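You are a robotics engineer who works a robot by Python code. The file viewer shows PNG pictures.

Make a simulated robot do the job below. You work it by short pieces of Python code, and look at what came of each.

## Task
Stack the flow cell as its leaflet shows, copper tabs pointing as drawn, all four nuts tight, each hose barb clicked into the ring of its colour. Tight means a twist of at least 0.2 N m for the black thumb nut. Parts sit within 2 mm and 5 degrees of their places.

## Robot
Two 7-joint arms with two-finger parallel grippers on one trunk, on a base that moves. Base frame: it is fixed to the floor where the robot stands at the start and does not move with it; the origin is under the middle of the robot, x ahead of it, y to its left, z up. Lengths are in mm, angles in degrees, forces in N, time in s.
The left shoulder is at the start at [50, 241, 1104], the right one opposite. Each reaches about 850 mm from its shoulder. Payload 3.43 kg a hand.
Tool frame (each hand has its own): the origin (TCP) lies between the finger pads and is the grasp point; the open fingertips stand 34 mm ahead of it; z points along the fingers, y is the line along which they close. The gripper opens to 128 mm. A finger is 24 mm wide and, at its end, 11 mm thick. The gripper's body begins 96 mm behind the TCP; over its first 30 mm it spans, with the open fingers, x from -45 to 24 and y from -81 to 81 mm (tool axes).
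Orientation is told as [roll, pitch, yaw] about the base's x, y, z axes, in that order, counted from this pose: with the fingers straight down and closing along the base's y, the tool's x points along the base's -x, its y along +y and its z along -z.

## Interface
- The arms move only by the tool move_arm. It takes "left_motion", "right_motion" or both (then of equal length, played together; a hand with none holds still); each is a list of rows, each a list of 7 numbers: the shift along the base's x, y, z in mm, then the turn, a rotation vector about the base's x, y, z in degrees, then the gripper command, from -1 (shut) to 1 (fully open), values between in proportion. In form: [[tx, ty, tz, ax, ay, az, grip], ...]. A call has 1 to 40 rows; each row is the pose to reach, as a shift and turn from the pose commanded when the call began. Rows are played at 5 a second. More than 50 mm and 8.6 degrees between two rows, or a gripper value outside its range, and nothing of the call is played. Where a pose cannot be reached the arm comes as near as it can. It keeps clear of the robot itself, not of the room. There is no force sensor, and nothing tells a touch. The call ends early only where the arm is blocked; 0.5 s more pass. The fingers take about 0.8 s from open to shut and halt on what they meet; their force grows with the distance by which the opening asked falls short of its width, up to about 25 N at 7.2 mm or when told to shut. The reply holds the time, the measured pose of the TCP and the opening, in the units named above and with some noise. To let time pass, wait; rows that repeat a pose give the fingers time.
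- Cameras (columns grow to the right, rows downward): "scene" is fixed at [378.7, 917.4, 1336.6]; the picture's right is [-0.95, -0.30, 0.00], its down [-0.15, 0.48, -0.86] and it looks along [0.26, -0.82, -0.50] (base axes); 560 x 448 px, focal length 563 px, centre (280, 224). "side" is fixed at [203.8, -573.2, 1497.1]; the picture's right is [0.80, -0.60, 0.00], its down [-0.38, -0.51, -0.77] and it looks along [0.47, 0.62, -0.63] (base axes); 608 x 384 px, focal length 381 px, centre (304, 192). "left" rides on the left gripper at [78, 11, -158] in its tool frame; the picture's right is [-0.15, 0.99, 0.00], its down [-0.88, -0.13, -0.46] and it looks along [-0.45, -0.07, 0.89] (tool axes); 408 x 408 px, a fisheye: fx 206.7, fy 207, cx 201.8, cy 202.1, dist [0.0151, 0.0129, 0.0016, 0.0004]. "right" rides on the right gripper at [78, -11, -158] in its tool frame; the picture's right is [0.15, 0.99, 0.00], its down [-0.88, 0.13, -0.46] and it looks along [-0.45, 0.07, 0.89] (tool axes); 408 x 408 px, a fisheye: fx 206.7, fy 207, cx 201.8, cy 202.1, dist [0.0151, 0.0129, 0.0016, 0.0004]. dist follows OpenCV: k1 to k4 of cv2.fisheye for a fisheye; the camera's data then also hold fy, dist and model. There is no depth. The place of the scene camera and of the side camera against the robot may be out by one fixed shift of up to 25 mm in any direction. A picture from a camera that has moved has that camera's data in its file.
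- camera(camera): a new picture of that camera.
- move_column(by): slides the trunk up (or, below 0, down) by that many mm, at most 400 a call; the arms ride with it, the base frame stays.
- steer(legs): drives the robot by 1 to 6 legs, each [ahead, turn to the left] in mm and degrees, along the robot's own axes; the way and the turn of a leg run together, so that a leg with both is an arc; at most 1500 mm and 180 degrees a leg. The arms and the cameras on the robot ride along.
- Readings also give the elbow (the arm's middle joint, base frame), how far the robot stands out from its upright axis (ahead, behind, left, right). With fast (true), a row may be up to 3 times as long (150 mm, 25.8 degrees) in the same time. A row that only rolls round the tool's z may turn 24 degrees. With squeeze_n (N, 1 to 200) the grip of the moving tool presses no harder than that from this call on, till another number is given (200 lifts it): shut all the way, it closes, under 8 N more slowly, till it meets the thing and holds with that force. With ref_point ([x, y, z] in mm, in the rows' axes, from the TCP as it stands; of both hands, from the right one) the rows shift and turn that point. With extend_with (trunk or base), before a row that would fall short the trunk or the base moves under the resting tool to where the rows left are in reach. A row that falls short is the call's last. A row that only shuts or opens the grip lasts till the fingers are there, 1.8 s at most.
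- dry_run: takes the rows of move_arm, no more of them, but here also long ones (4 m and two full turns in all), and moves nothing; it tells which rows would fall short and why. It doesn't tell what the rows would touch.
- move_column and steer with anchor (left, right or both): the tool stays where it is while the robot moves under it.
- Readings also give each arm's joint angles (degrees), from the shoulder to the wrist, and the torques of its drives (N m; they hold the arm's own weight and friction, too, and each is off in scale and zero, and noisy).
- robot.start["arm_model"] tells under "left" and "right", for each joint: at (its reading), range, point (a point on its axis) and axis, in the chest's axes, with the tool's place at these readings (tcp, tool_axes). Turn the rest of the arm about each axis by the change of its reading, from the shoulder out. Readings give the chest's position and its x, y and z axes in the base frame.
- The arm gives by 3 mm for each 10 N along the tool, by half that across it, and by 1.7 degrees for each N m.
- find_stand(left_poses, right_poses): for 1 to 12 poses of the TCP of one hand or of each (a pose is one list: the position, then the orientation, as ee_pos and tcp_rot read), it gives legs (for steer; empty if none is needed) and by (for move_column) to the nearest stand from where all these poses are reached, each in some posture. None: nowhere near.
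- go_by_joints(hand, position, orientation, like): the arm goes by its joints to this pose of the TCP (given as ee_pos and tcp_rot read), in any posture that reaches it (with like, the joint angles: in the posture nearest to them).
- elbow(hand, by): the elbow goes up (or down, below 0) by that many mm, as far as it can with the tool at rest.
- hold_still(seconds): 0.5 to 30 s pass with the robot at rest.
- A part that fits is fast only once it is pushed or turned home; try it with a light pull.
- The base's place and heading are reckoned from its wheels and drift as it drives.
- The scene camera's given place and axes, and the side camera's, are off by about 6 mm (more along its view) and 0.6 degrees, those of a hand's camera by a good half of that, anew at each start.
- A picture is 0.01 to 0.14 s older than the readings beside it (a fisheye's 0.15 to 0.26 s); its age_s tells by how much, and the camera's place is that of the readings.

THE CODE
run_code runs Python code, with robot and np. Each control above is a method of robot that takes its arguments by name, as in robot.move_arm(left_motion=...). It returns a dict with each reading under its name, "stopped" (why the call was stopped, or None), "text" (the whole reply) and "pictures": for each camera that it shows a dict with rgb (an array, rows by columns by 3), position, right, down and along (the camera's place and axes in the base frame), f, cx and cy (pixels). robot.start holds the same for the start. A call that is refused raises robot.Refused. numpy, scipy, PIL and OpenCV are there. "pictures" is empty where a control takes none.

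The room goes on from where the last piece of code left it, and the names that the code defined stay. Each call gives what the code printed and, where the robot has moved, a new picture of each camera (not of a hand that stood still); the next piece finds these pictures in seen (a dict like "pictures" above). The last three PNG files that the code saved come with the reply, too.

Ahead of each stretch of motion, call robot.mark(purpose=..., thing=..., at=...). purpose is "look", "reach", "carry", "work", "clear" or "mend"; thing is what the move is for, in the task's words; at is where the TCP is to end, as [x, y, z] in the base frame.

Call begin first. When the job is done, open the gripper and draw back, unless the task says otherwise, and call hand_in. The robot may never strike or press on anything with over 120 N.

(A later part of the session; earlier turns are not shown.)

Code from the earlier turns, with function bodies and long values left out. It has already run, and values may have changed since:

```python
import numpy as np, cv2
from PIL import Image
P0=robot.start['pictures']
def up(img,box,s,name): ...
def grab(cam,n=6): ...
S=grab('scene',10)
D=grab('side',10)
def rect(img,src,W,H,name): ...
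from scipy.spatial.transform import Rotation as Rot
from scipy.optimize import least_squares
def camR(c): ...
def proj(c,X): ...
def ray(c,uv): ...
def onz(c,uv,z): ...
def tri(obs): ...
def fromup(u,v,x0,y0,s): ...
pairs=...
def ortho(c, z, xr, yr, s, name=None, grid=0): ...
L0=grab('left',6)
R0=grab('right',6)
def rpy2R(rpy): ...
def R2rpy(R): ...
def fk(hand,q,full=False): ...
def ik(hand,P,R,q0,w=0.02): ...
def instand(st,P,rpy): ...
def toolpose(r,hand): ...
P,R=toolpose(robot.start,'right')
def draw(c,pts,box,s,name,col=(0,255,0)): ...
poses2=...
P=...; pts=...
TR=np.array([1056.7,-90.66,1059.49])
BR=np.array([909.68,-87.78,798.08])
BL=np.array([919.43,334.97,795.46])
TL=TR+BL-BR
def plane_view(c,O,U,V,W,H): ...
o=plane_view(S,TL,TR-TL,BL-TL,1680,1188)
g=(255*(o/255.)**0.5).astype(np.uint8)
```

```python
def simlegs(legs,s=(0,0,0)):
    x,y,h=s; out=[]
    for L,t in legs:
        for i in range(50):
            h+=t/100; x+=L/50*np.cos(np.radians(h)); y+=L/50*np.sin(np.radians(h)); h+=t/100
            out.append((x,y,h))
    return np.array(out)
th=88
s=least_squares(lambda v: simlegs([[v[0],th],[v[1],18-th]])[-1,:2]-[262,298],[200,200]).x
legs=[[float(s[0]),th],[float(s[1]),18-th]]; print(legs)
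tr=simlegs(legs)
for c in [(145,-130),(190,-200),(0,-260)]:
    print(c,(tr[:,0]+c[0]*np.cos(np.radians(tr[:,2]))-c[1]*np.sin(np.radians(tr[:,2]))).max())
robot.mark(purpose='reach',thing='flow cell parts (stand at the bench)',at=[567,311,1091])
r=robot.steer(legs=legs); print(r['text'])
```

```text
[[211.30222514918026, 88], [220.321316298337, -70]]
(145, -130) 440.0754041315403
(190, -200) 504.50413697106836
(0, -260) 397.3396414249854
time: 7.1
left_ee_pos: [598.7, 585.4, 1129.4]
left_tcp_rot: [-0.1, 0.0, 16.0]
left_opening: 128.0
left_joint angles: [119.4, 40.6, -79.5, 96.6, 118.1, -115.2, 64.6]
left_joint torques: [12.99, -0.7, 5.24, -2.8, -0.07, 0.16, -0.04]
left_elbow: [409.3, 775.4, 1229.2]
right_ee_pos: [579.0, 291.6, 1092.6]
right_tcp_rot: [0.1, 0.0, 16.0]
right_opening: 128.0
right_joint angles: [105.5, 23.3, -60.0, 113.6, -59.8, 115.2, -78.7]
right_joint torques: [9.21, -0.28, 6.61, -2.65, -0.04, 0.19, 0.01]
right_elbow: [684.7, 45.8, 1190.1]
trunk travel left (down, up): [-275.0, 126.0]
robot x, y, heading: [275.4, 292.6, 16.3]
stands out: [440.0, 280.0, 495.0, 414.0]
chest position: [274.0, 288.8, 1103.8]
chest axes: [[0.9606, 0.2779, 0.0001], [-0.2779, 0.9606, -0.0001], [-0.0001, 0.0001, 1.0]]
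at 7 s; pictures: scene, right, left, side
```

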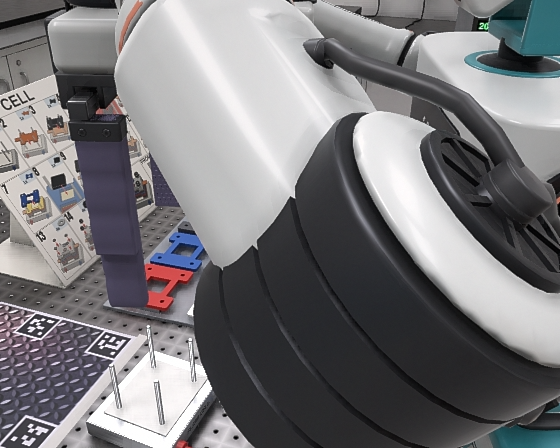

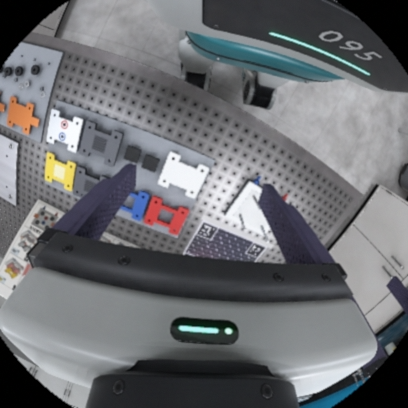

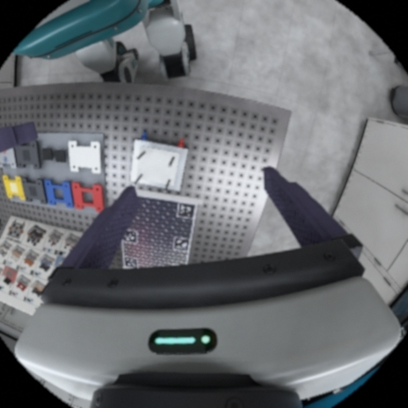

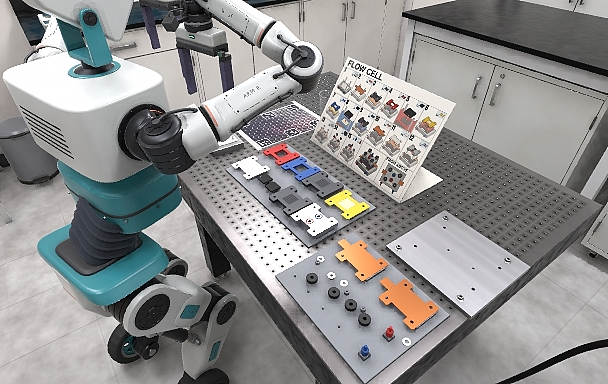

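```python
last=r
R1=grab('right',6); L1=grab('left',6); D1=grab('side',6)
for h,c in (('right',R1),('left',L1)):
    P,R=toolpose(r,h); print(h,c['position'],seen[h]['position'],R.T@(c['position']-P), Rot.from_matrix((R.T@camR(c))).as_rotvec(degrees=True))
    P,R=toolpose(robot.start,h); print('   start',R.T@(P0[h]['position']-P), Rot.from_matrix((R.T@camR(P0[h]))).as_rotvec(degrees=True))
ortho(R1,790,(440,950),(-450,800),1.3,'a.png',50)
ortho(L1,790,(440,950),(-450,800),1.3,'b.png',50)
ortho(D1,790,(440,950),(-450,800),1.3,'c.png',50)
```

```text
right [ 507.9  259.1 1251. ] [ 507.9  259.1 1251. ] [  77.3   -11.37 -158.42] [-22.29 -19.2   79.94]
   start [  77.38  -12.06 -159.22] [-22.34 -19.29  79.91]
left [ 522.   575.3 1287.6] [ 522.   575.3 1287.6] [  76.51   11.16 -158.22] [-20.13 -23.09  96.33]
   start [  76.12    9.22 -157.53] [-20.12 -23.08  96.31]
at 7 s; pictures: a.png, b.png, c.png
```

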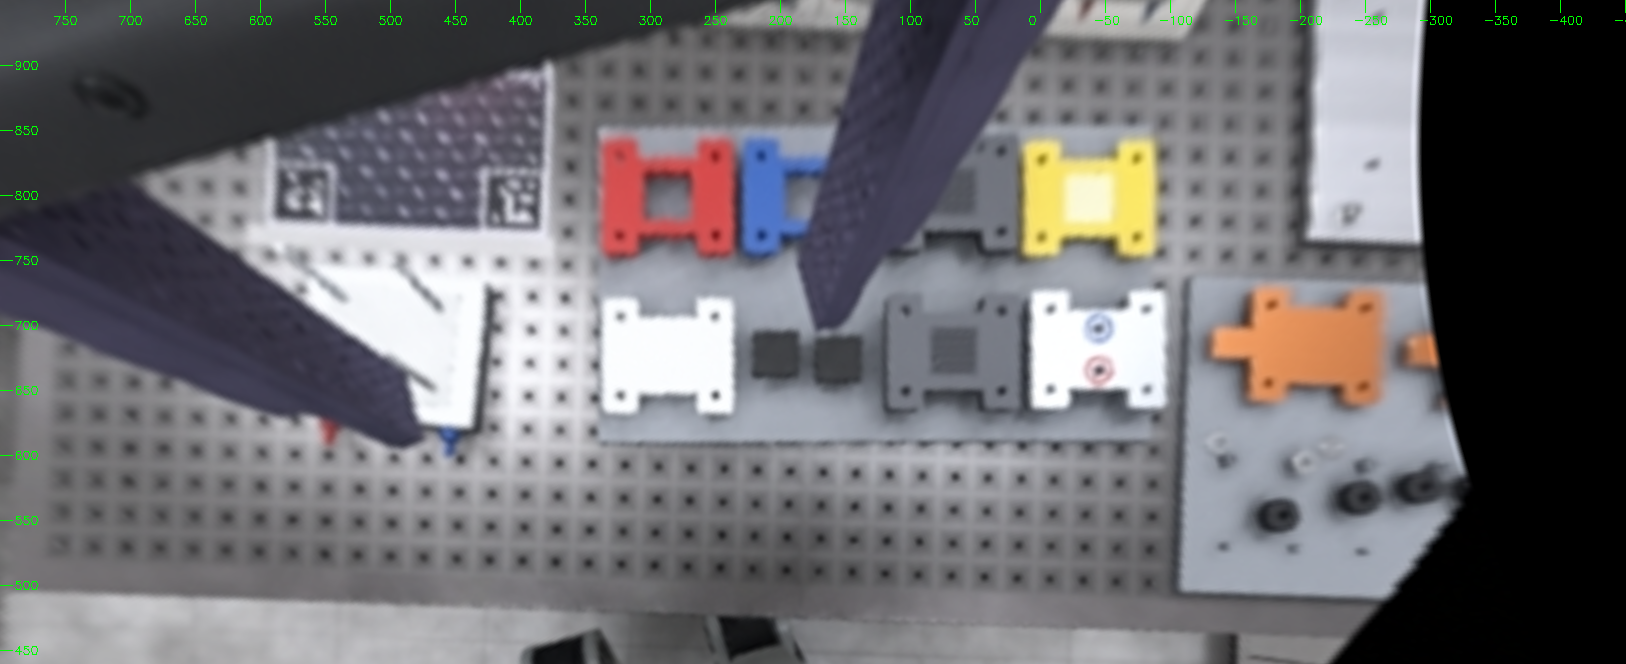

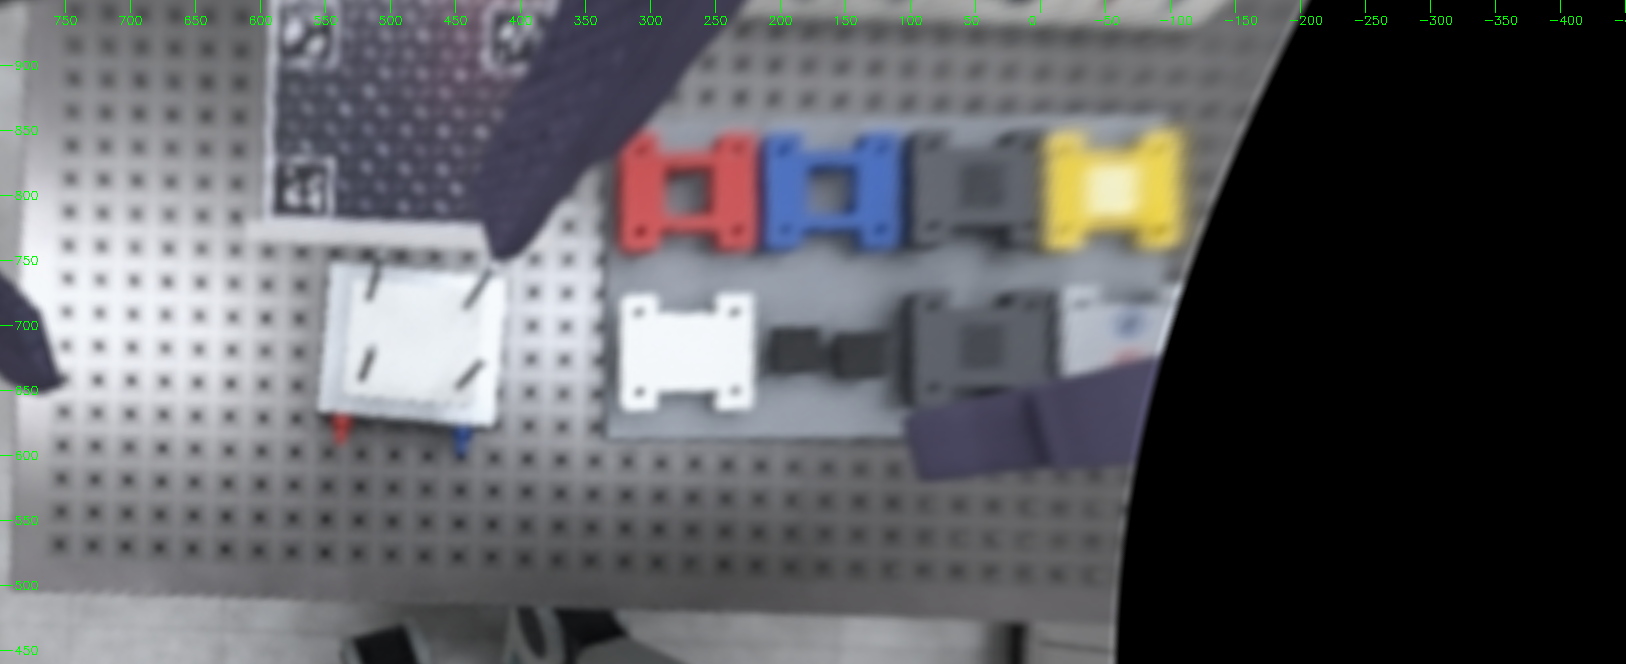

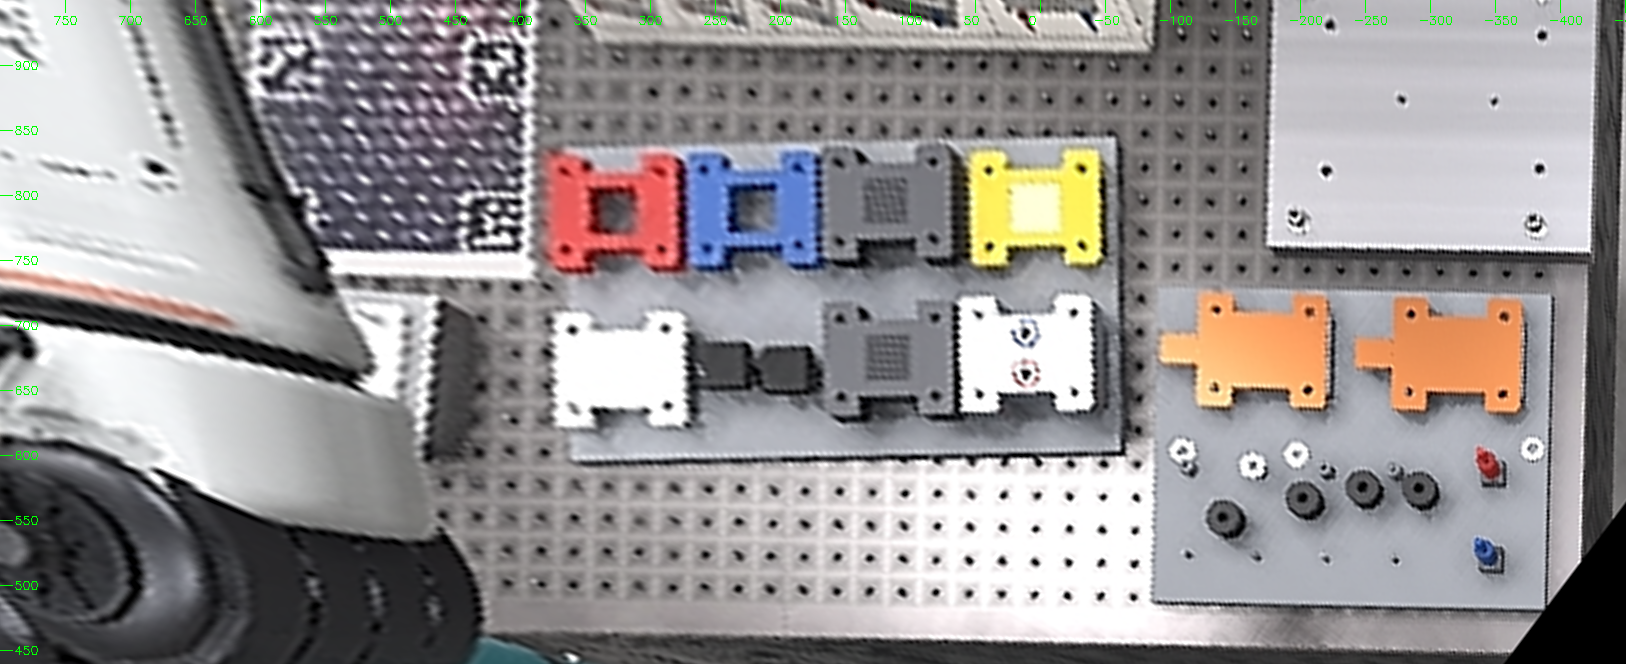

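```python
from scipy import ndimage as ndi
def gray(c):
    if 'g' not in c:
        c['g']=(np.mean(c['raw'],0) if 'raw' in c else c['rgb'].astype(np.float32)).mean(2).astype(np.float32)
    return c['g']
def sample(c,X,img=None):
    sh=X.shape[:-1]; uv=proj(c,X.reshape(-1,3))
    g=gray(c) if img is None else img
    return ndi.map_coordinates(g,[uv[:,1],uv[:,0]],order=1,cval=np.nan).reshape(sh)
def Rz(a): return Rot.from_euler('z',a,degrees=True).as_matrix()
def gridpts(T,ij):
    ij=np.asarray(ij,float); return np.c_[ij*T[4],np.zeros(len(ij))]@Rz(T[3]).T+T[:3]
ALLIJ=np.array([(i,j) for i in range(0,17) for j in range(-18,31)])
def handmask(c,opening=128):
    # pixels hidden by the own gripper
    m=np.zeros((408,408),np.uint8); u,v=np.meshgrid(np.arange(408),np.arange(408))
    m[np.hypot(u-202,v-202)>215]=1
    g=c['rgb'].astype(int); 
    pur=(g[...,2]-g[...,1]>9)&(g[...,2]<140)&(g[...,0]>=g[...,1]-2); m[ndi.binary_opening(pur,iterations=2)]=1
    if c['hand']=='right': m[v>np.interp(u,[0,50,100,200,300,350,408],[215,228,240,255,263,262,250])]=1
    else: m[v>np.interp(u,[0,50,100,200,300,360,408],[255,265,268,262,247,232,220])]=1
    return ndi.binary_dilation(m,iterations=3)
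OCC=[(600,865,-100,350),(480,745,-420,-100),(755,1100,-450,-185),(750,1100,365,610),(590,765,405,570),(905,1200,-130,350)]
def detect(c,T,rad=6,mask=None,thr=0.6):
    X=gridpts(T,ALLIJ); out=[]
    a=np.arange(-rad-7,rad+7.01,.5); A,B=np.meshgrid(a,a,indexing='ij'); off=np.stack([A,B,0*A],-1)
    t=np.arange(-7,7.01,.5); tpl=-np.exp(-(t[:,None]**2+t[None]**2)/(2*3.0**2)).astype(np.float32)
    H,W=gray(c).shape
    for ij,x in zip(ALLIJ,X):
        if any(o[0]<x[0]<o[1] and o[2]<x[1]<o[3] for o in OCC): continue
        d=x-c['position']
        if d@c['along']<0.3*np.linalg.norm(d): continue
        u,v=proj(c,x)[0]
        if not(4<u<W-5 and 4<v<H-5): continue
        if mask is not None and mask[int(v),int(u)]: continue
        p=sample(c,x+off)
        if np.isnan(p).any(): continue
        cc=cv2.matchTemplate(p.astype(np.float32),tpl,cv2.TM_CCOEFF_NORMED)
        k=np.unravel_index(cc.argmax(),cc.shape)
        if cc[k]<thr or min(k)==0 or max(k)==cc.shape[0]-1: continue
        dx=[(cc[k[0]-1,k[1]]-cc[k[0]+1,k[1]])/(2*(cc[k[0]-1,k[1]]+cc[k[0]+1,k[1]]-2*cc[k])),(cc[k[0],k[1]-1]-cc[k[0],k[1]+1])/(2*(cc[k[0],k[1]-1]+cc[k[0],k[1]+1]-2*cc[k]))]
        xx=x+np.r_[(np.array(k)+dx)*.5-rad,0]
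        out.append(np.r_[ij,proj(c,xx)[0],cc[k],(xx-x)[:2]])
    return np.array(out)
R1['hand']='right';L1['hand']='left';R0['hand']='right';L0['hand']='left'
# hole (0,0) near the front row, y about 0
for nm,c,T in (('R1',R1,[503,8,790,-2,25.5]),('L1',L1,[508,8,790,-2,25.5])):
    d=detect(c,np.array(T,float),rad=12,mask=handmask(c),thr=.7)
    s=d[(d[:,0]==0)]; print(nm,len(d)); print(np.c_[s[:,1],onz(c,s[:,2:4],790)[:,:2]].T)
```

```text
R1 201
[[ -4.    -3.    -2.    -1.     0.     1.     2.     3.     4.     5.     6.     7.     8.     9.    10.    11.    12.    13.    14.    15.    16.    17.
   18.    19.    20.    21.    22.    23.    24.    25.    26.    27.    28.    29.  ]
 [502.04 502.92 503.84 504.62 505.42 506.39 507.34 508.04 508.91 510.04 510.77 511.4  511.94 513.19 514.03 515.18 516.05 516.77 517.84 518.77 519.44 520.18
  521.19 522.08 523.02 523.94 524.71 525.91 526.92 527.73 528.61 529.34 529.6  533.07]
 [-83.14 -58.65 -33.11  -7.59  17.63  42.96  68.53  94.17 119.41 144.8  170.88 195.37 221.07 246.06 271.1  296.59 321.99 347.65 372.75 398.29 423.82 448.87
  474.58 500.02 525.36 550.57 575.54 601.03 626.45 651.8  677.4  702.74 727.77 751.55]]
L1 223
[[  1.     2.     3.     4.     5.     6.     7.     8.     9.    10.    11.    12.    13.    14.    15.    16.    17.    18.    19.    20.    21.    22.
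   23.    24.    25.    26.    27.    28.    29.  ]
 [510.6  510.69 511.65 512.55 512.71 513.58 513.79 514.91 515.57 516.45 517.03 517.88 518.63 518.91 519.77 521.39 521.86 522.36 523.44 524.52 525.16 525.62
  526.39 527.51 528.02 528.93 529.86 530.53 531.32]
 [ 39.1   64.47  90.55 117.   141.53 168.19 192.13 218.6  243.32 269.42 294.71 319.91 346.32 371.56 396.56 422.26 447.95 473.79 499.26 525.08 550.23 575.76
  601.34 626.66 652.29 677.66 703.34 728.82 754.33]]
at 7 s; pictures: none, as the robot has not moved
```

```python
CAL={'right':np.zeros(6),'left':np.zeros(6),'scene':np.zeros(6),'side':np.zeros(6)}
def corr(c,d=None):
    if d is None: d=CAL[c['hand']]
    q=dict(c); Rc=Rot.from_matrix(camR(c)).as_matrix(); Rn=Rc@Rot.from_rotvec(np.radians(d[3:])).as_matrix()
    q['position']=c['position']+Rc@d[:3]; q['right'],q['down'],q['along']=Rn.T
    if 'g' not in c and 'rgb' in c: gray(c); q['g']=c['g']
    return q
S['hand']='scene'; D['hand']='side'; D1['hand']='side'
T=np.array([505.5,17.5,790,-2,25.4])
for nm,c,T0 in (('S',S,[494,22,790,-2,25.4]),('D',D1,[494,30,790,-2,25.4])):
    d=detect(c,np.array(T0,float),rad=12,thr=.55)
    s=d[(d[:,0]==0)]; print(nm,len(d)); print(np.c_[s[:,1],onz(c,s[:,2:4],790)[:,:2]].T)
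```

```text
S 126
[[ -18.    -16.     -3.      3.      4.      6.      7.      9.     10.     11.     12.     13.     14.     15.     16.     17.     18.  ]
 [ 467.85  479.09  496.86  500.52  501.36  501.29  502.43  503.8   504.48  505.03  506.22  506.73  507.33  508.05  508.65  509.43  510.06]
 [-438.85 -379.86  -43.38  108.39  133.28  183.82  209.95  261.1   285.67  311.3   336.52  361.6   387.04  412.17  437.6   463.03  488.47]]
D 201
[[  -5.     -4.     -3.     -2.     -1.      0.      1.      2.      3.      4.      5.      6.      7.      8.      9.     10.     11.     12.     13.
    14.     15.     17.     19.     24.     26.     27.     28.     29.  ]
 [ 486.34  490.93  491.46  491.87  492.54  493.17  493.57  494.39  494.45  495.37  495.44  496.35  496.74  497.09  498.27  498.    499.37  499.55  500.48
   500.82  501.36  511.43  510.93  515.32  528.46  519.26  524.86  520.13]
 [-100.87  -71.64  -46.33  -20.82    4.6    29.92   55.21   80.73  106.22  131.56  156.89  182.61  207.92  232.56  258.21  283.07  308.88  334.35  359.4
   383.43  410.16  472.98  515.61  638.35  701.37  722.04  746.85  769.96]]
at 7 s; pictures: none, as the robot has not moved
```

```python
OBS=[]  # (cam, detections)
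OBS.append((R1,detect(R1,np.array([505.5,17.5,790,-2,25.4]),rad=6,mask=handmask(R1),thr=.7)))
OBS.append((L1,detect(L1,np.array([509.5,14.5,790,-1.8,25.5]),rad=6,mask=handmask(L1),thr=.7)))
OBS.append((S,detect(S,np.array([497.5,32,790,-1.6,25.35]),rad=6,thr=.55)))
OBS.append((D1,detect(D1,np.array([493,30,790,-1.3,25.35]),rad=6,thr=.55)))
NAMES=['right','left','scene','side']
EXTRA=[]
def ba(verbose=True):
    global T
    def f(v):
        TT=np.r_[v[:4],25.4]; res=[]
        for c,d in OBS:
            k=NAMES.index(c['hand']); cc=corr(c,v[4+6*k:10+6*k])
            res.append((proj(cc,gridpts(TT,d[:,:2]))-d[:,2:4]).ravel()/0.2)
        return res
    def g(v):
        res=np.concatenate(f(v)); res=np.sign(res)*np.sqrt(2*(np.sqrt(1+res**2)-1))
        pri=np.r_[v[4:7]/3,v[7:10]/.35,v[10:13]/3,v[13:16]/.35,v[16:19]/25,v[19:22]/1.5,v[22:25]/25,v[25:28]/1.5]
        ex=[e(v[4:10]) for e in EXTRA]
        return np.concatenate([res,pri]+ex)
    v0=np.r_[T[:4],np.concatenate([CAL[n] for n in NAMES])]
    v=least_squares(g,v0,x_scale='jac').x
    T=np.r_[v[:4],25.4]
    for k,n in enumerate(NAMES): CAL[n]=v[4+6*k:10+6*k]
    rr=f(v)
    for i,((c,d),e) in enumerate(zip(OBS,rr)):
        e=e.reshape(-1,2)*.2
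        if verbose: print(c['hand'],len(d),'med',np.median(np.hypot(*e.T)).round(2),'mean',np.median(e,0).round(2))
    print('T',T); 
    for n in NAMES: print(n,CAL[n])
    return rr
def prune(rr,lim=0.8):
    for i,((c,d),e) in enumerate(zip(OBS,rr)):
        OBS[i]=(c,d[np.hypot(*e.reshape(-1,2).T)*.2<lim])
rr=ba(); prune(rr); rr=ba()
```

```text
right 198 med 0.11 mean [-0.01  0.  ]
left 234 med 0.15 mean [-0.01  0.  ]
scene 125 med 0.36 mean [0.02 0.02]
side 180 med 0.17 mean [-0.    0.01]
T [504.9   17.68 791.08  -1.81  25.4 ]
right [ 0.84 -0.43 -1.7  -0.02  0.08 -0.18]
left [-0.1   0.45  1.52  0.48  0.11  0.12]
scene [-12.63  -3.96  18.44   0.24   0.6   -0.34]
side [ 8.97  7.23 -0.67  0.32  0.47  0.25]
right 198 med 0.11 mean [-0.01  0.  ]
left 234 med 0.15 mean [-0.01  0.  ]
scene 104 med 0.27 mean [0.01 0.03]
side 164 med 0.15 mean [-0.    0.01]
T [504.89  17.68 791.08  -1.81  25.4 ]
right [ 0.84 -0.43 -1.7  -0.02  0.08 -0.18]
left [-0.09  0.45  1.52  0.48  0.11  0.12]
scene [-12.82  -4.22  18.33   0.22   0.61  -0.34]
side [ 9.62  7.89 -0.75  0.35  0.43  0.25]
at 7 s; pictures: none, as the robot has not moved
```

```python
Sc,Dc,R1c,L1c=corr(S),corr(D1),corr(R1),corr(L1)
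for k,(a,b) in pairs.items():
    print(k,tri([(Sc,fromup(*a,260,120,8)),(Dc,fromup(*b,270,220,6))]))
draw(L1,[],(125,125,195,200),14,'a.png')
o1=ortho(Sc,810,(610,850),(-100,360),3.4,None,20); o2=ortho(R1c,810,(610,850),(-100,360),3.4,None,20);o3=ortho(Dc,810,(610,850),(-100,360),3.4,None,20)
Image.fromarray(np.vstack([o1,o2])).save('b.png')
up(D1['rgb'],(220,135,385,255),9,'c.png')
```

```text
tray corner near (array([ 487.04, -399.53,  799.3 ]), [array([-0.2, -0.1]), array([-0.2,  0.2])])
nut1 (array([ 551.41, -166.89,  814.34]), [array([0.2, 0.1]), array([ 0.1, -0.1])])
nut4 (array([ 571.25, -312.29,  814.81]), [array([0.3, 0.2]), array([ 0.3, -0.2])])
redtip (array([ 587.08, -363.54,  835.67]), [array([0.1, 0.1]), array([ 0.1, -0.1])])
bluetip (array([ 522.21, -362.09,  835.12]), [array([0.1, 0. ]), array([ 0.1, -0.1])])
cu1 h (array([ 650.2 , -159.07,  810.04]), [array([0.2, 0.1]), array([ 0.1, -0.1])])
cu1 h2 (array([ 708.19, -160.13,  810.69]), [array([0.2, 0.2]), array([ 0.2, -0.2])])
cu1 h3 (array([ 647.89, -228.59,  810.39]), [array([0.2, 0.1]), array([ 0.2, -0.2])])
cu1 h4 (array([ 706.03, -229.94,  810.43]), [array([0.1, 0.1]), array([ 0.1, -0.1])])
w1 (array([ 607.87, -128.35,  801.46]), [array([0.1, 0.1]), array([ 0.1, -0.1])])
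w2 (array([ 591.81, -185.97,  808.89]), [array([0.1, 0.1]), array([ 0.1, -0.1])])
w3 (array([ 603.87, -215.22,  802.84]), [array([0.2, 0.2]), array([ 0.2, -0.2])])
w4 (array([ 608.19, -393.3 ,  801.35]), [array([0.6, 0.4]), array([ 0.6, -0.6])])
at 7 s; pictures: a.png, b.png, c.png
```

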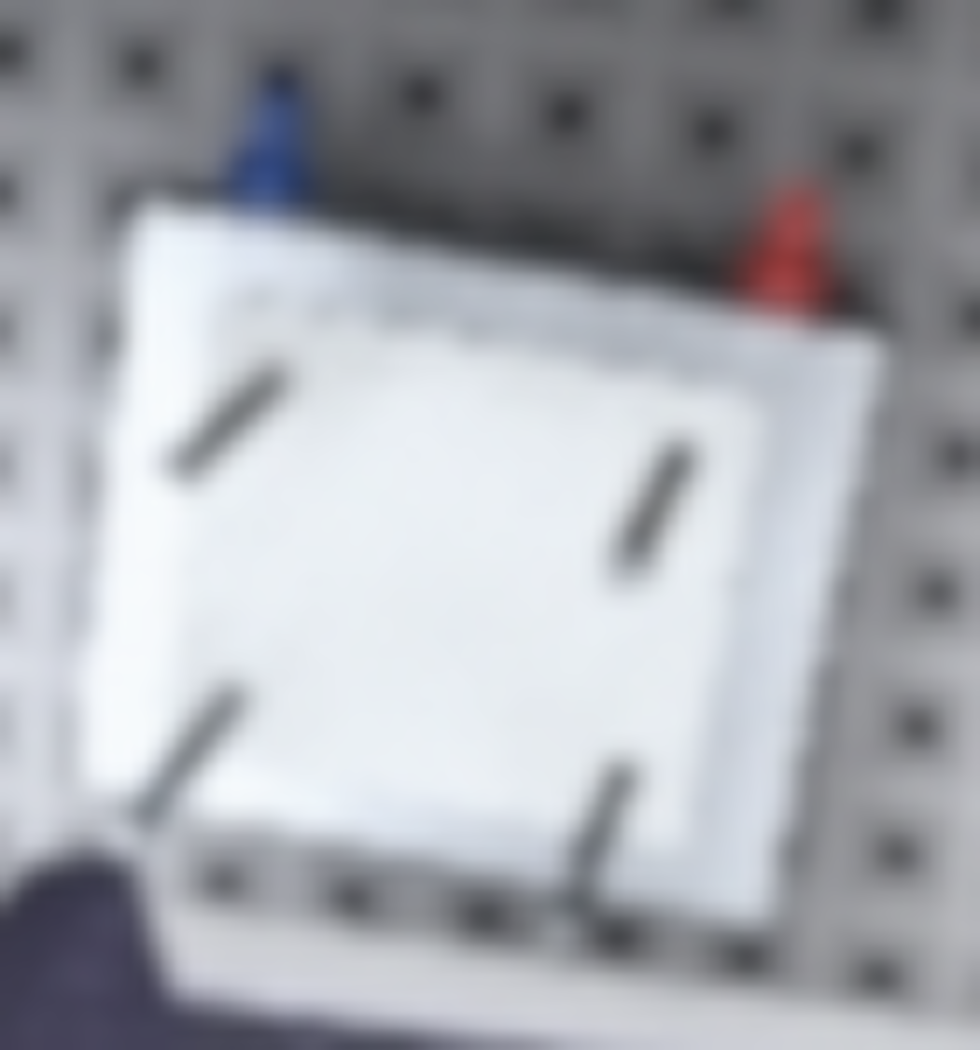

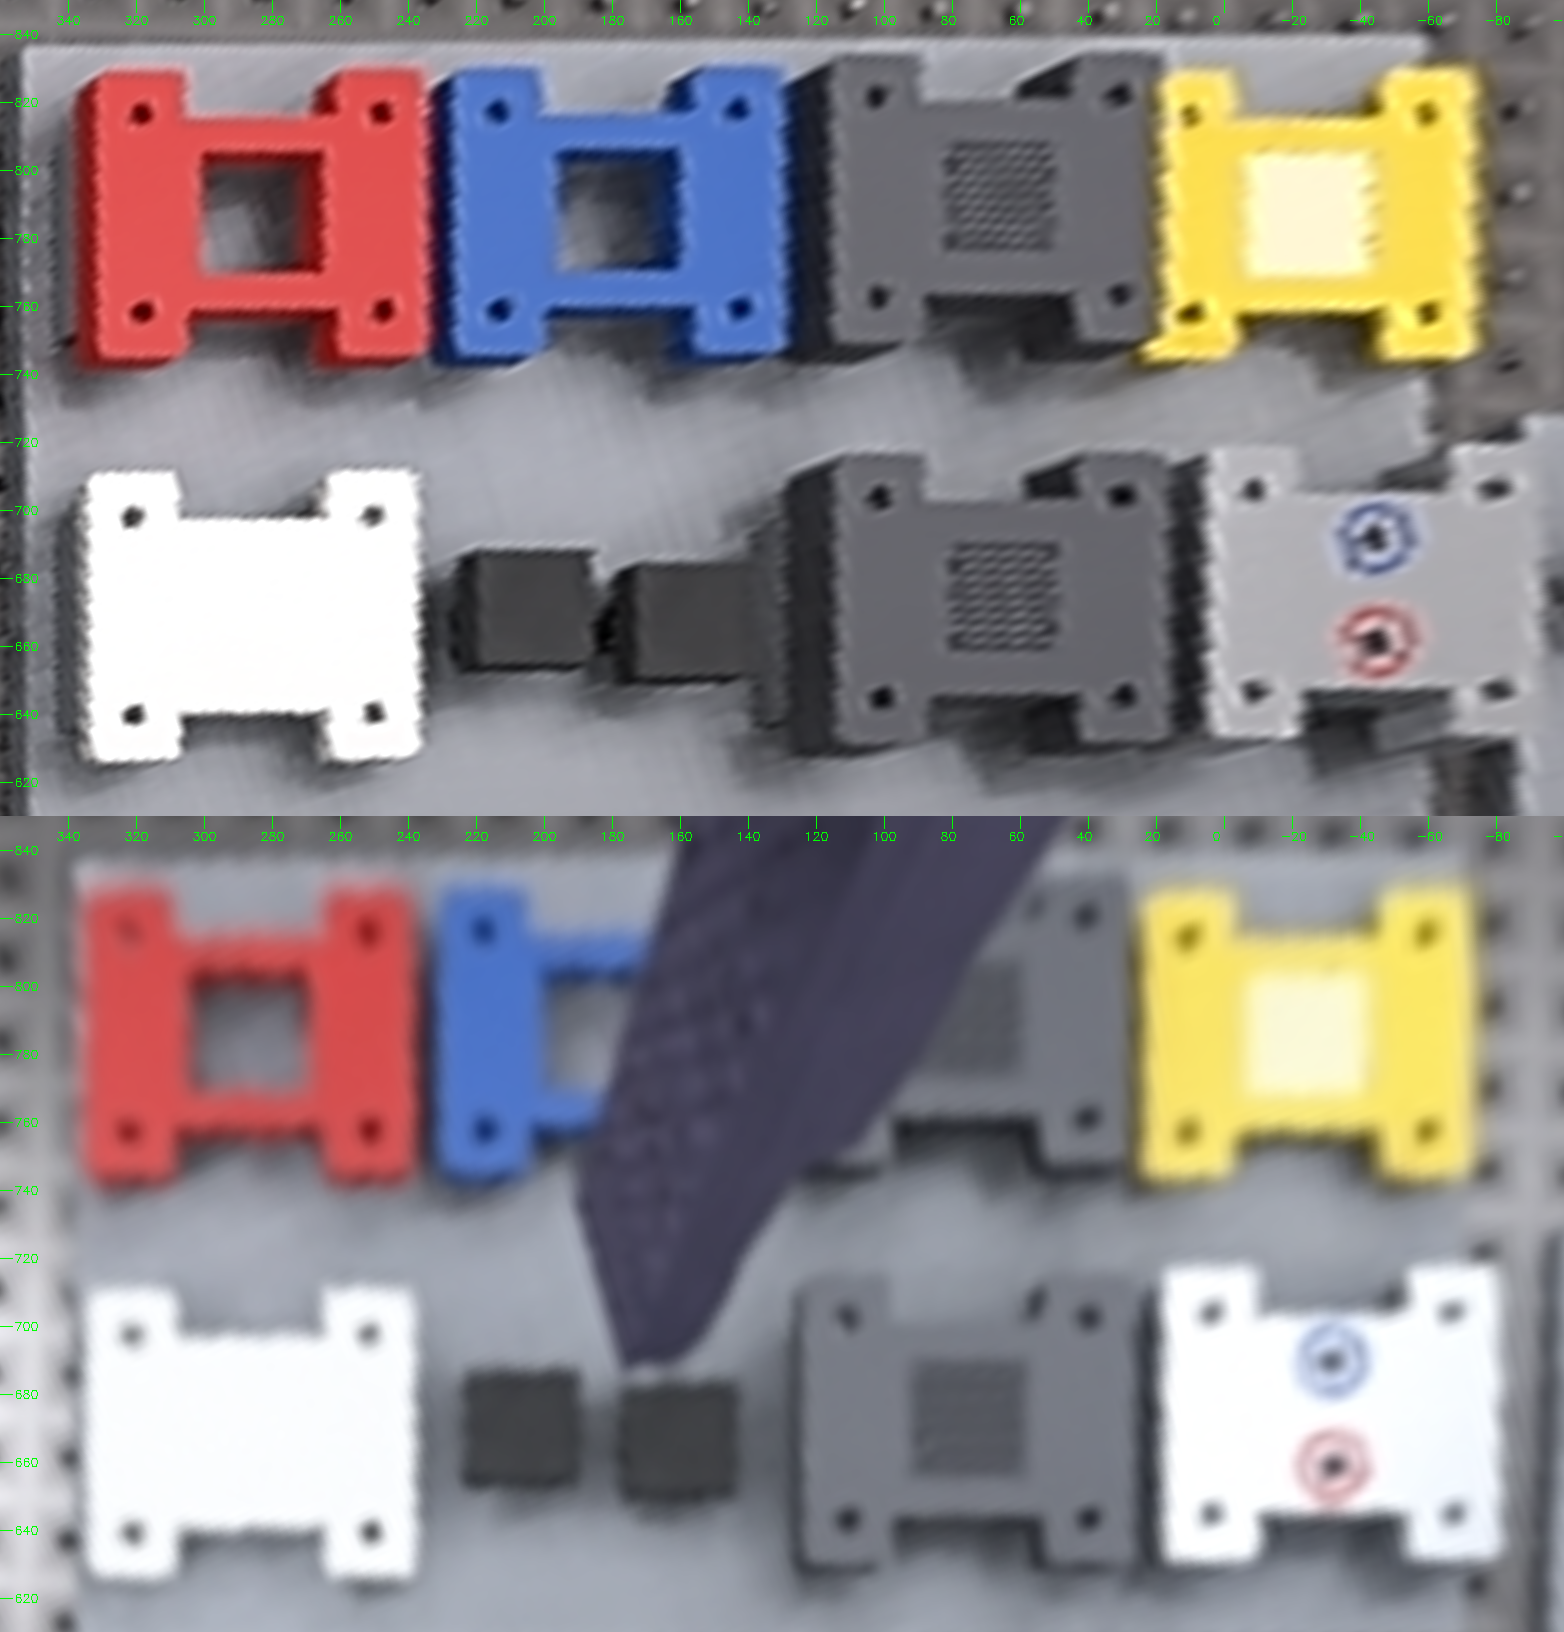

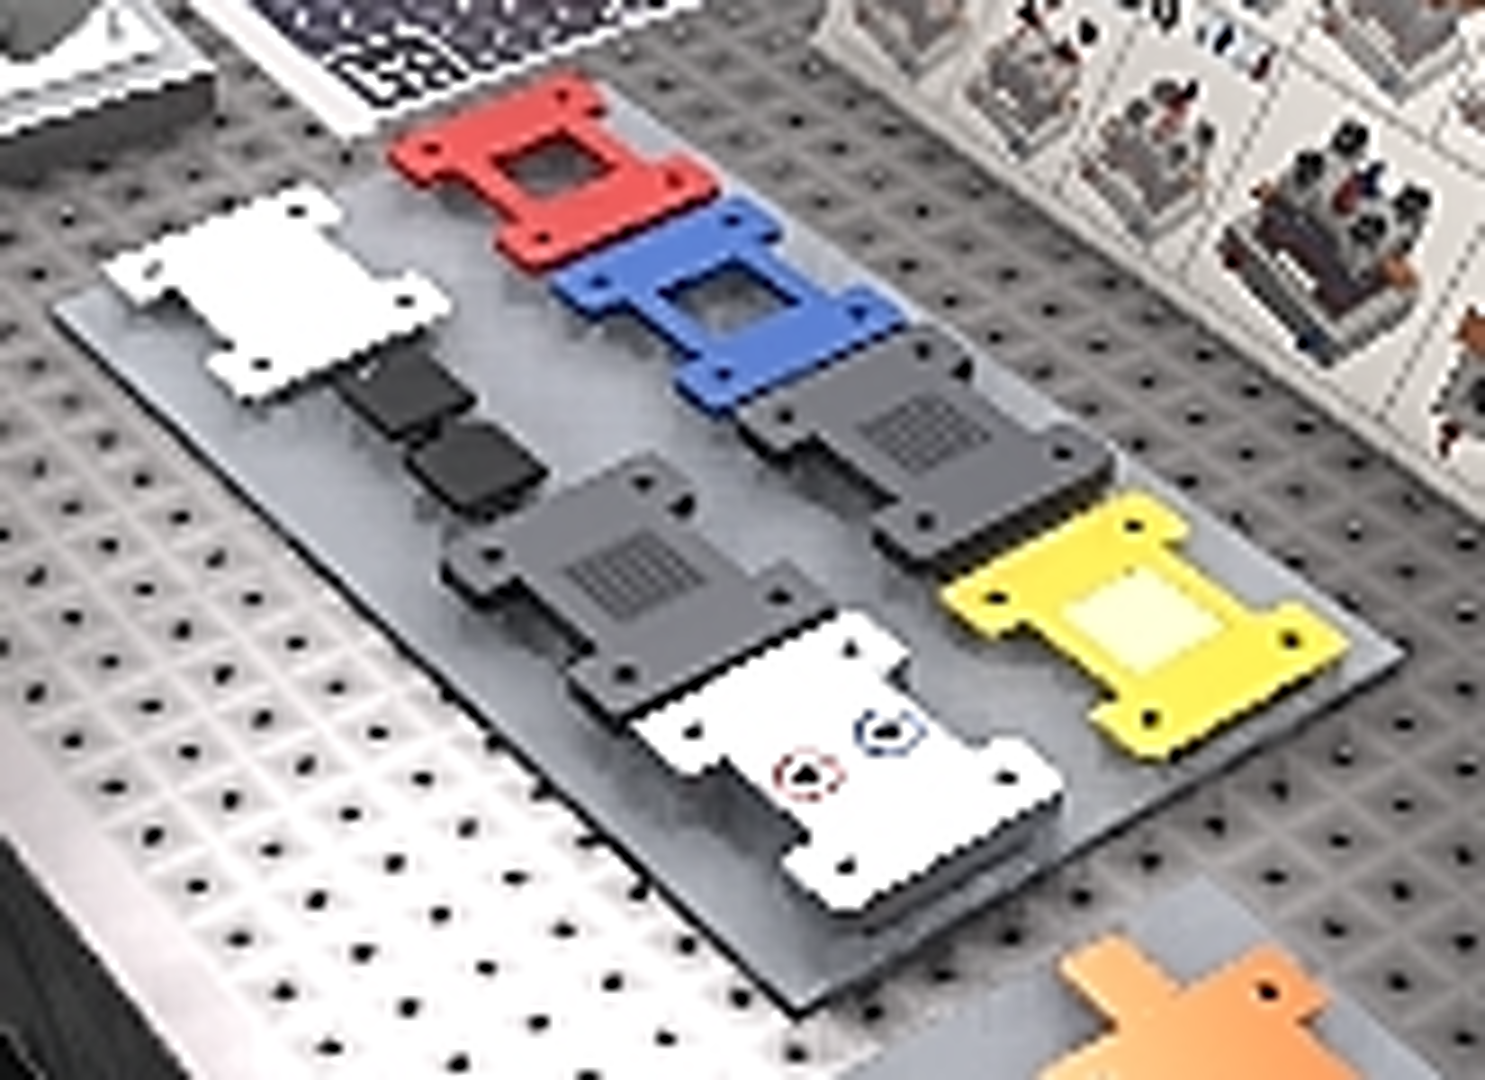

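```python
def blob(c,x,rad=4,sig=2.2,half=5.5,sign=-1,img=None,step=.25):
    a=np.arange(-rad-half,rad+half+.01,step); A,B=np.meshgrid(a,a,indexing='ij')
    t=np.arange(-half,half+.01,step); tpl=(sign*np.exp(-(t[:,None]**2+t[None]**2)/(2*sig**2))).astype(np.float32)
    p=np.nan_to_num(sample(c,np.asarray(x)+np.stack([A,B,0*A],-1),img))
    cc=cv2.matchTemplate(p.astype(np.float32),tpl,cv2.TM_CCOEFF_NORMED)
    k=np.unravel_index(cc.argmax(),cc.shape)
    if min(k)==0 or max(k)==cc.shape[0]-1: return None,0
    dx=[(cc[k[0]-1,k[1]]-cc[k[0]+1,k[1]])/(2*(cc[k[0]-1,k[1]]+cc[k[0]+1,k[1]]-2*cc[k])),(cc[k[0],k[1]-1]-cc[k[0],k[1]+1])/(2*(cc[k[0],k[1]-1]+cc[k[0],k[1]+1]-2*cc[k]))]
    return np.asarray(x)+np.r_[(np.array(k)+dx)*step-rad,0],cc[k]
HP=np.array([[-29,35,0],[29,35,0],[29,-35,0],[-29,-35,0.]])
def holes(p): return HP@Rz(p[3]).T+p[:3]
def fitplate(p,cams,rad=4,fixz=False,thr=.6,verb=True):
    p=np.array(p,float)
    for it in range(2):
        ob=[]
        for c in cams:
            for k,x in enumerate(holes(p)):
                xx,q=blob(c,x,rad)
                if q>thr: ob.append((c,k,proj(c,xx)[0]))
        z0=p[2]
        f=lambda v: np.concatenate([proj(c,holes(v)[k])[0]-uv for c,k,uv in ob]+[[(v[2]-z0)*(100 if fixz else .001)]])
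        s=least_squares(f,p,loss='soft_l1',f_scale=.2); p=s.x
    if verb: print(p,len(ob),'rms',np.sqrt(np.mean(s.fun**2)).round(2))
    return p
PL={'red':[786,285,813,0],'blue':[786,182,813,0],'g2':[787,78,818,0],'yel':[786,-24,811,0],'white':[669,286,811,0],'g1':[670,77,818,0],'end':[670,-25,820,0],'cu1':[678,-194.5,810,-1.5],'cu2':[673,-342,810,-1.5]}
for k in PL:
    print(k,end=' '); PL[k]=fitplate(PL[k],[Sc,Dc,R1c])
rodS=[((355,742),(293,405)),((630,422),(586,93)),((950,530),(921,198)),((697,872),(650,530))]
rodL=[((625,775),(577,915)),((232,700),(140,820)),((275,378),(182,470)),((683,452),(630,567))]
for a,b in zip(rodS,rodL):
    for e in (0,1): print(tri([(Sc,fromup(*a[e],75,315,8)),(L1c,fromup(*b[e],125,125,14))]))
```

```text
red [784.95 287.05 813.44   0.24] 12 rms 0.16
blue [785.44 183.33 813.79   0.61] 10 rms 0.11
g2 [786.11  79.35 817.89   0.35] 10 rms 0.15
yel [786.64 -24.74 809.79   0.31] 12 rms 0.16
white [668.68 286.28 810.47   0.41] 12 rms 0.13
g1 [670.05  78.31 817.87   0.31] 12 rms 0.11
end [670.78 -25.79 819.8    0.32] 12 rms 0.18
cu1 [ 678.11 -194.08  809.78   -1.83] 12 rms 0.27
cu2 [ 672.55 -339.81  810.14   -1.88] 7 rms 0.22
(array([705.9 , 521.12, 818.06]), [array([-0.1, -0. ]), array([-0., -0.])])
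(array([703.07, 523.47, 886.92]), [array([0.4, 0.1]), array([0. , 0.2])])
(array([700.48, 449.76, 816.16]), [array([-0.3, -0. ]), array([-0. , -0.1])])
(array([695.32, 455.02, 888.55]), [array([0.7, 0.2]), array([0.1, 0.4])])
(array([642.05, 455.77, 816.82]), [array([0., 0.]), array([0., 0.])])
(array([638.98, 460.61, 888.55]), [array([0.2, 0. ]), array([0. , 0.1])])
(array([647.8 , 526.46, 817.5 ]), [array([0.2, 0. ]), array([0. , 0.1])])
(array([647.69, 527.14, 884.58]), [array([-0.1, -0. ]), array([-0., -0.])])
at 7 s; pictures: none, as the robot has not moved
```

```python
MNT={'right':None}
# nominal mount (refined below from many readings)
RD=[]
def tcp_from_cam(c,hand='right'):
    Rc=Rot.from_matrix(camR(c)).as_matrix(); R=Rc@MR[hand].T; return c['position']-R@MP[hand],R
def nomR(right,down,along): return Rot.from_matrix(np.array([right,down,along]).T).as_matrix()
MP={'right':np.array([77.6,-11.3,-158.3]),'left':np.array([77.6,11.3,-158.3])}
MR={'right':Rot.from_rotvec([-22.31,-19.25,79.92],degrees=True).as_matrix(),'left':Rot.from_rotvec([-20.12,-23.08,96.32],degrees=True).as_matrix()}
CMD={}
for h,c in (('right',R1),('left',L1)):
    P,R=tcp_from_cam(c,h); CMD[h]=[P,R,1.0]; print(h,P,R2rpy(R))
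def g_of(w): return float(np.clip(w/64-1,-1,1))
def RY(yaw): return rpy2R([0,0,yaw])
def plan(hand,wps,smooth=True):
    """wps: (pos, R or rotvec-delta or None, opening or None, speed mm/s [, n rows])"""
    P0_,R0_,g0=CMD[hand]; cur=np.r_[0,0,0,0,0,0,g0].astype(float); rows=[cur]
    for w in wps:
        pos,R,op,v=w[:4]; nx=cur.copy()
        if pos is not None: nx[:3]=np.asarray(pos,float)-P0_
        if R is not None:
            R=np.asarray(R,float)
            nx[3:6]=Rot.from_matrix(R@R0_.T).as_rotvec(degrees=True) if R.shape==(3,3) else R
        if op is not None: nx[6]=g_of(op)
        n=max(1,int(np.ceil(np.linalg.norm(nx[:3]-cur[:3])/(v*.2)-1e-6)),int(np.ceil(np.linalg.norm(nx[3:6]-cur[3:6])/8.2)))
        if len(w)>4: n=max(n,w[4])
        for i in range(1,n+1): rows.append(cur+(nx-cur)*i/n)
        cur=nx
    rows=np.array(rows)
    if smooth and len(rows)>2:
        e=np.vstack([rows[:1],rows,rows[-1:],rows[-1:]])
        rows=.25*e[:-2]+.5*e[1:-1]+.25*e[2:]
        return rows
    return rows[1:]
def commit(hand,row):
    P,R,g=CMD[hand]; CMD[hand]=[P+row[:3],Rot.from_rotvec(row[3:6],degrees=True).as_matrix()@R,row[6]]
def tol(rows): return [[round(float(x),3) for x in r] for r in rows]
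rR=plan('right',[([665,-20,1010],RY(-60),90,200),([678,-194,900],RY(-91.8),70,180)])
rL=plan('left',[([290,785,890],None,None,200,len(rR)-2)])
print(len(rR),len(rL))
d=robot.dry_run(right_motion=tol(rR),left_motion=tol(rL)); print(d['text'])
```

```text
right [ 579.17  291.62 1092.66] [ 0.12  0.05 15.99]
left [ 599.82  585.55 1129.34] [-0.1  -0.01 15.99]
18 18
every row is in reach
at 7 s; pictures: scene, side
```

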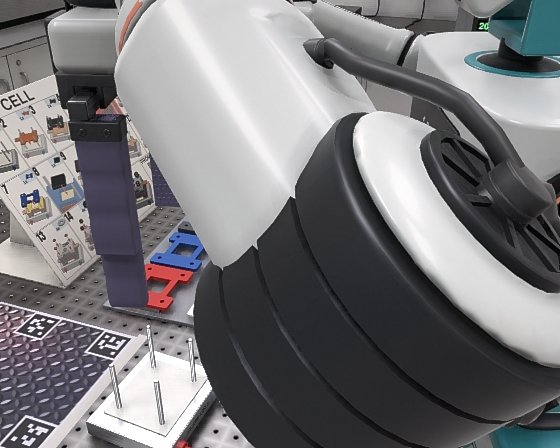

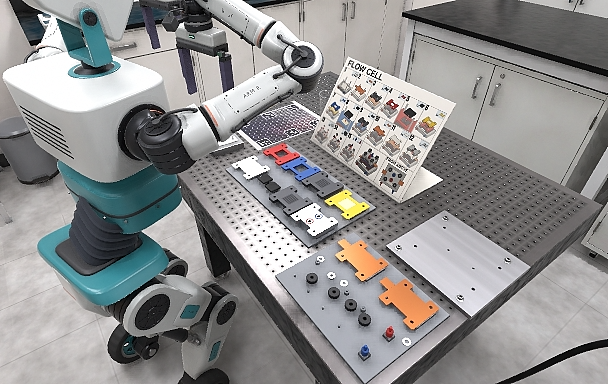

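```python
SHOTS={}; LOG=[]
def run(rR=None,rL=None,**kw):
    global last
    a={}
    if rR is not None: a['right_motion']=tol(rR)
    if rL is not None: a['left_motion']=tol(rL)
    r=robot.move_arm(**a,**kw); last=r
    if rR is not None: commit('right',np.array(a['right_motion'][-1]))
    if rL is not None: commit('left',np.array(a['left_motion'][-1]))
    LOG.append(r)
    print('t',r['time'],'stop',r['stopped'],'pos',r['right_ee_pos'],r['right_tcp_rot'],'open',r['right_opening'],'q',r['right_joint angles'],'tq',r['right_joint torques'])
    extra=[l for l in r['text'].split('\n') if not any(l.startswith(p) for p in('time','left_','right_','trunk','robot x','stands','chest'))]
    if extra: print(extra)
    return r
def shot(name,n=4):
    c=grab('right',n); c['hand']='right'; c['open']=last['right_opening']; c['cmd']=(CMD['right'][0].copy(),CMD['right'][1].copy()); SHOTS[name]=c
    P,R=tcp_from_cam(c); print(name,'tcp',P,R2rpy(R),'minus cmd',P-CMD['right'][0],Rot.from_matrix(R@CMD['right'][1].T).as_rotvec(degrees=True))
    RD.append((c['position'].copy(),camR(c),np.array(last['right_ee_pos']),np.array(last['right_tcp_rot'])))
    return c
robot.mark(purpose='reach',thing='first copper plate',at=[678,-194,900])
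r=run(rR,rL); print(r['text'])
c=shot('cu1_hover')
up(c['rgb'],(0,0,408,300),3.5,'a.png')
```

```text
t 11.3 stop None pos [678.2, -194.8, 898.8] [0.0, 0.2, -91.7] open 70.2 q [100.2, 111.0, -90.3, 107.4, -90.7, 99.9, -75.8] tq [1.34, -3.89, 8.66, 0.41, -0.06, 0.14, -0.06]
["left joints allow a turn about the tool's z of: [170.0, -160.0]", "right joints allow a turn about the tool's z of: [240.0, -90.0]"]
time: 11.3
left_ee_pos: [289.3, 786.0, 890.8]
left_tcp_rot: [-0.1, 0.0, 16.0]
left_opening: 128.0
left_joint angles: [96.0, 132.7, -86.3, 138.3, 93.4, -98.4, 5.8]
left_joint torques: [-1.52, -0.81, 4.7, -0.74, -0.09, -0.03, 0.02]
left_elbow: [1.0, 715.1, 1083.6]
right_ee_pos: [678.2, -194.8, 898.8]
right_tcp_rot: [0.0, 0.2, -91.7]
right_opening: 70.2
right_joint angles: [100.2, 111.0, -90.3, 107.4, -90.7, 99.9, -75.8]
right_joint torques: [1.34, -3.89, 8.66, 0.41, -0.06, 0.14, -0.06]
right_elbow: [383.4, -238.6, 1081.8]
left joints allow a turn about the tool's z of: [170.0, -160.0]
right joints allow a turn about the tool's z of: [240.0, -90.0]
trunk travel left (down, up): [-275.0, 126.0]
robot x, y, heading: [275.6, 292.7, 16.3]
stands out: [322.0, 280.0, 554.0, 624.0]
chest position: [274.3, 289.5, 1101.0]
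chest axes: [[0.9607, 0.2776, -0.0001], [-0.2776, 0.9607, 0.0001], [0.0001, 0.0, 1.0]]
cu1_hover tcp [ 676.71 -194.09  897.94] [ -0.     0.04 -91.69] minus cmd [-1.29 -0.09 -2.06] [0.04 0.   0.11]
at 11 s; pictures: scene, right, left, side, a.png
```

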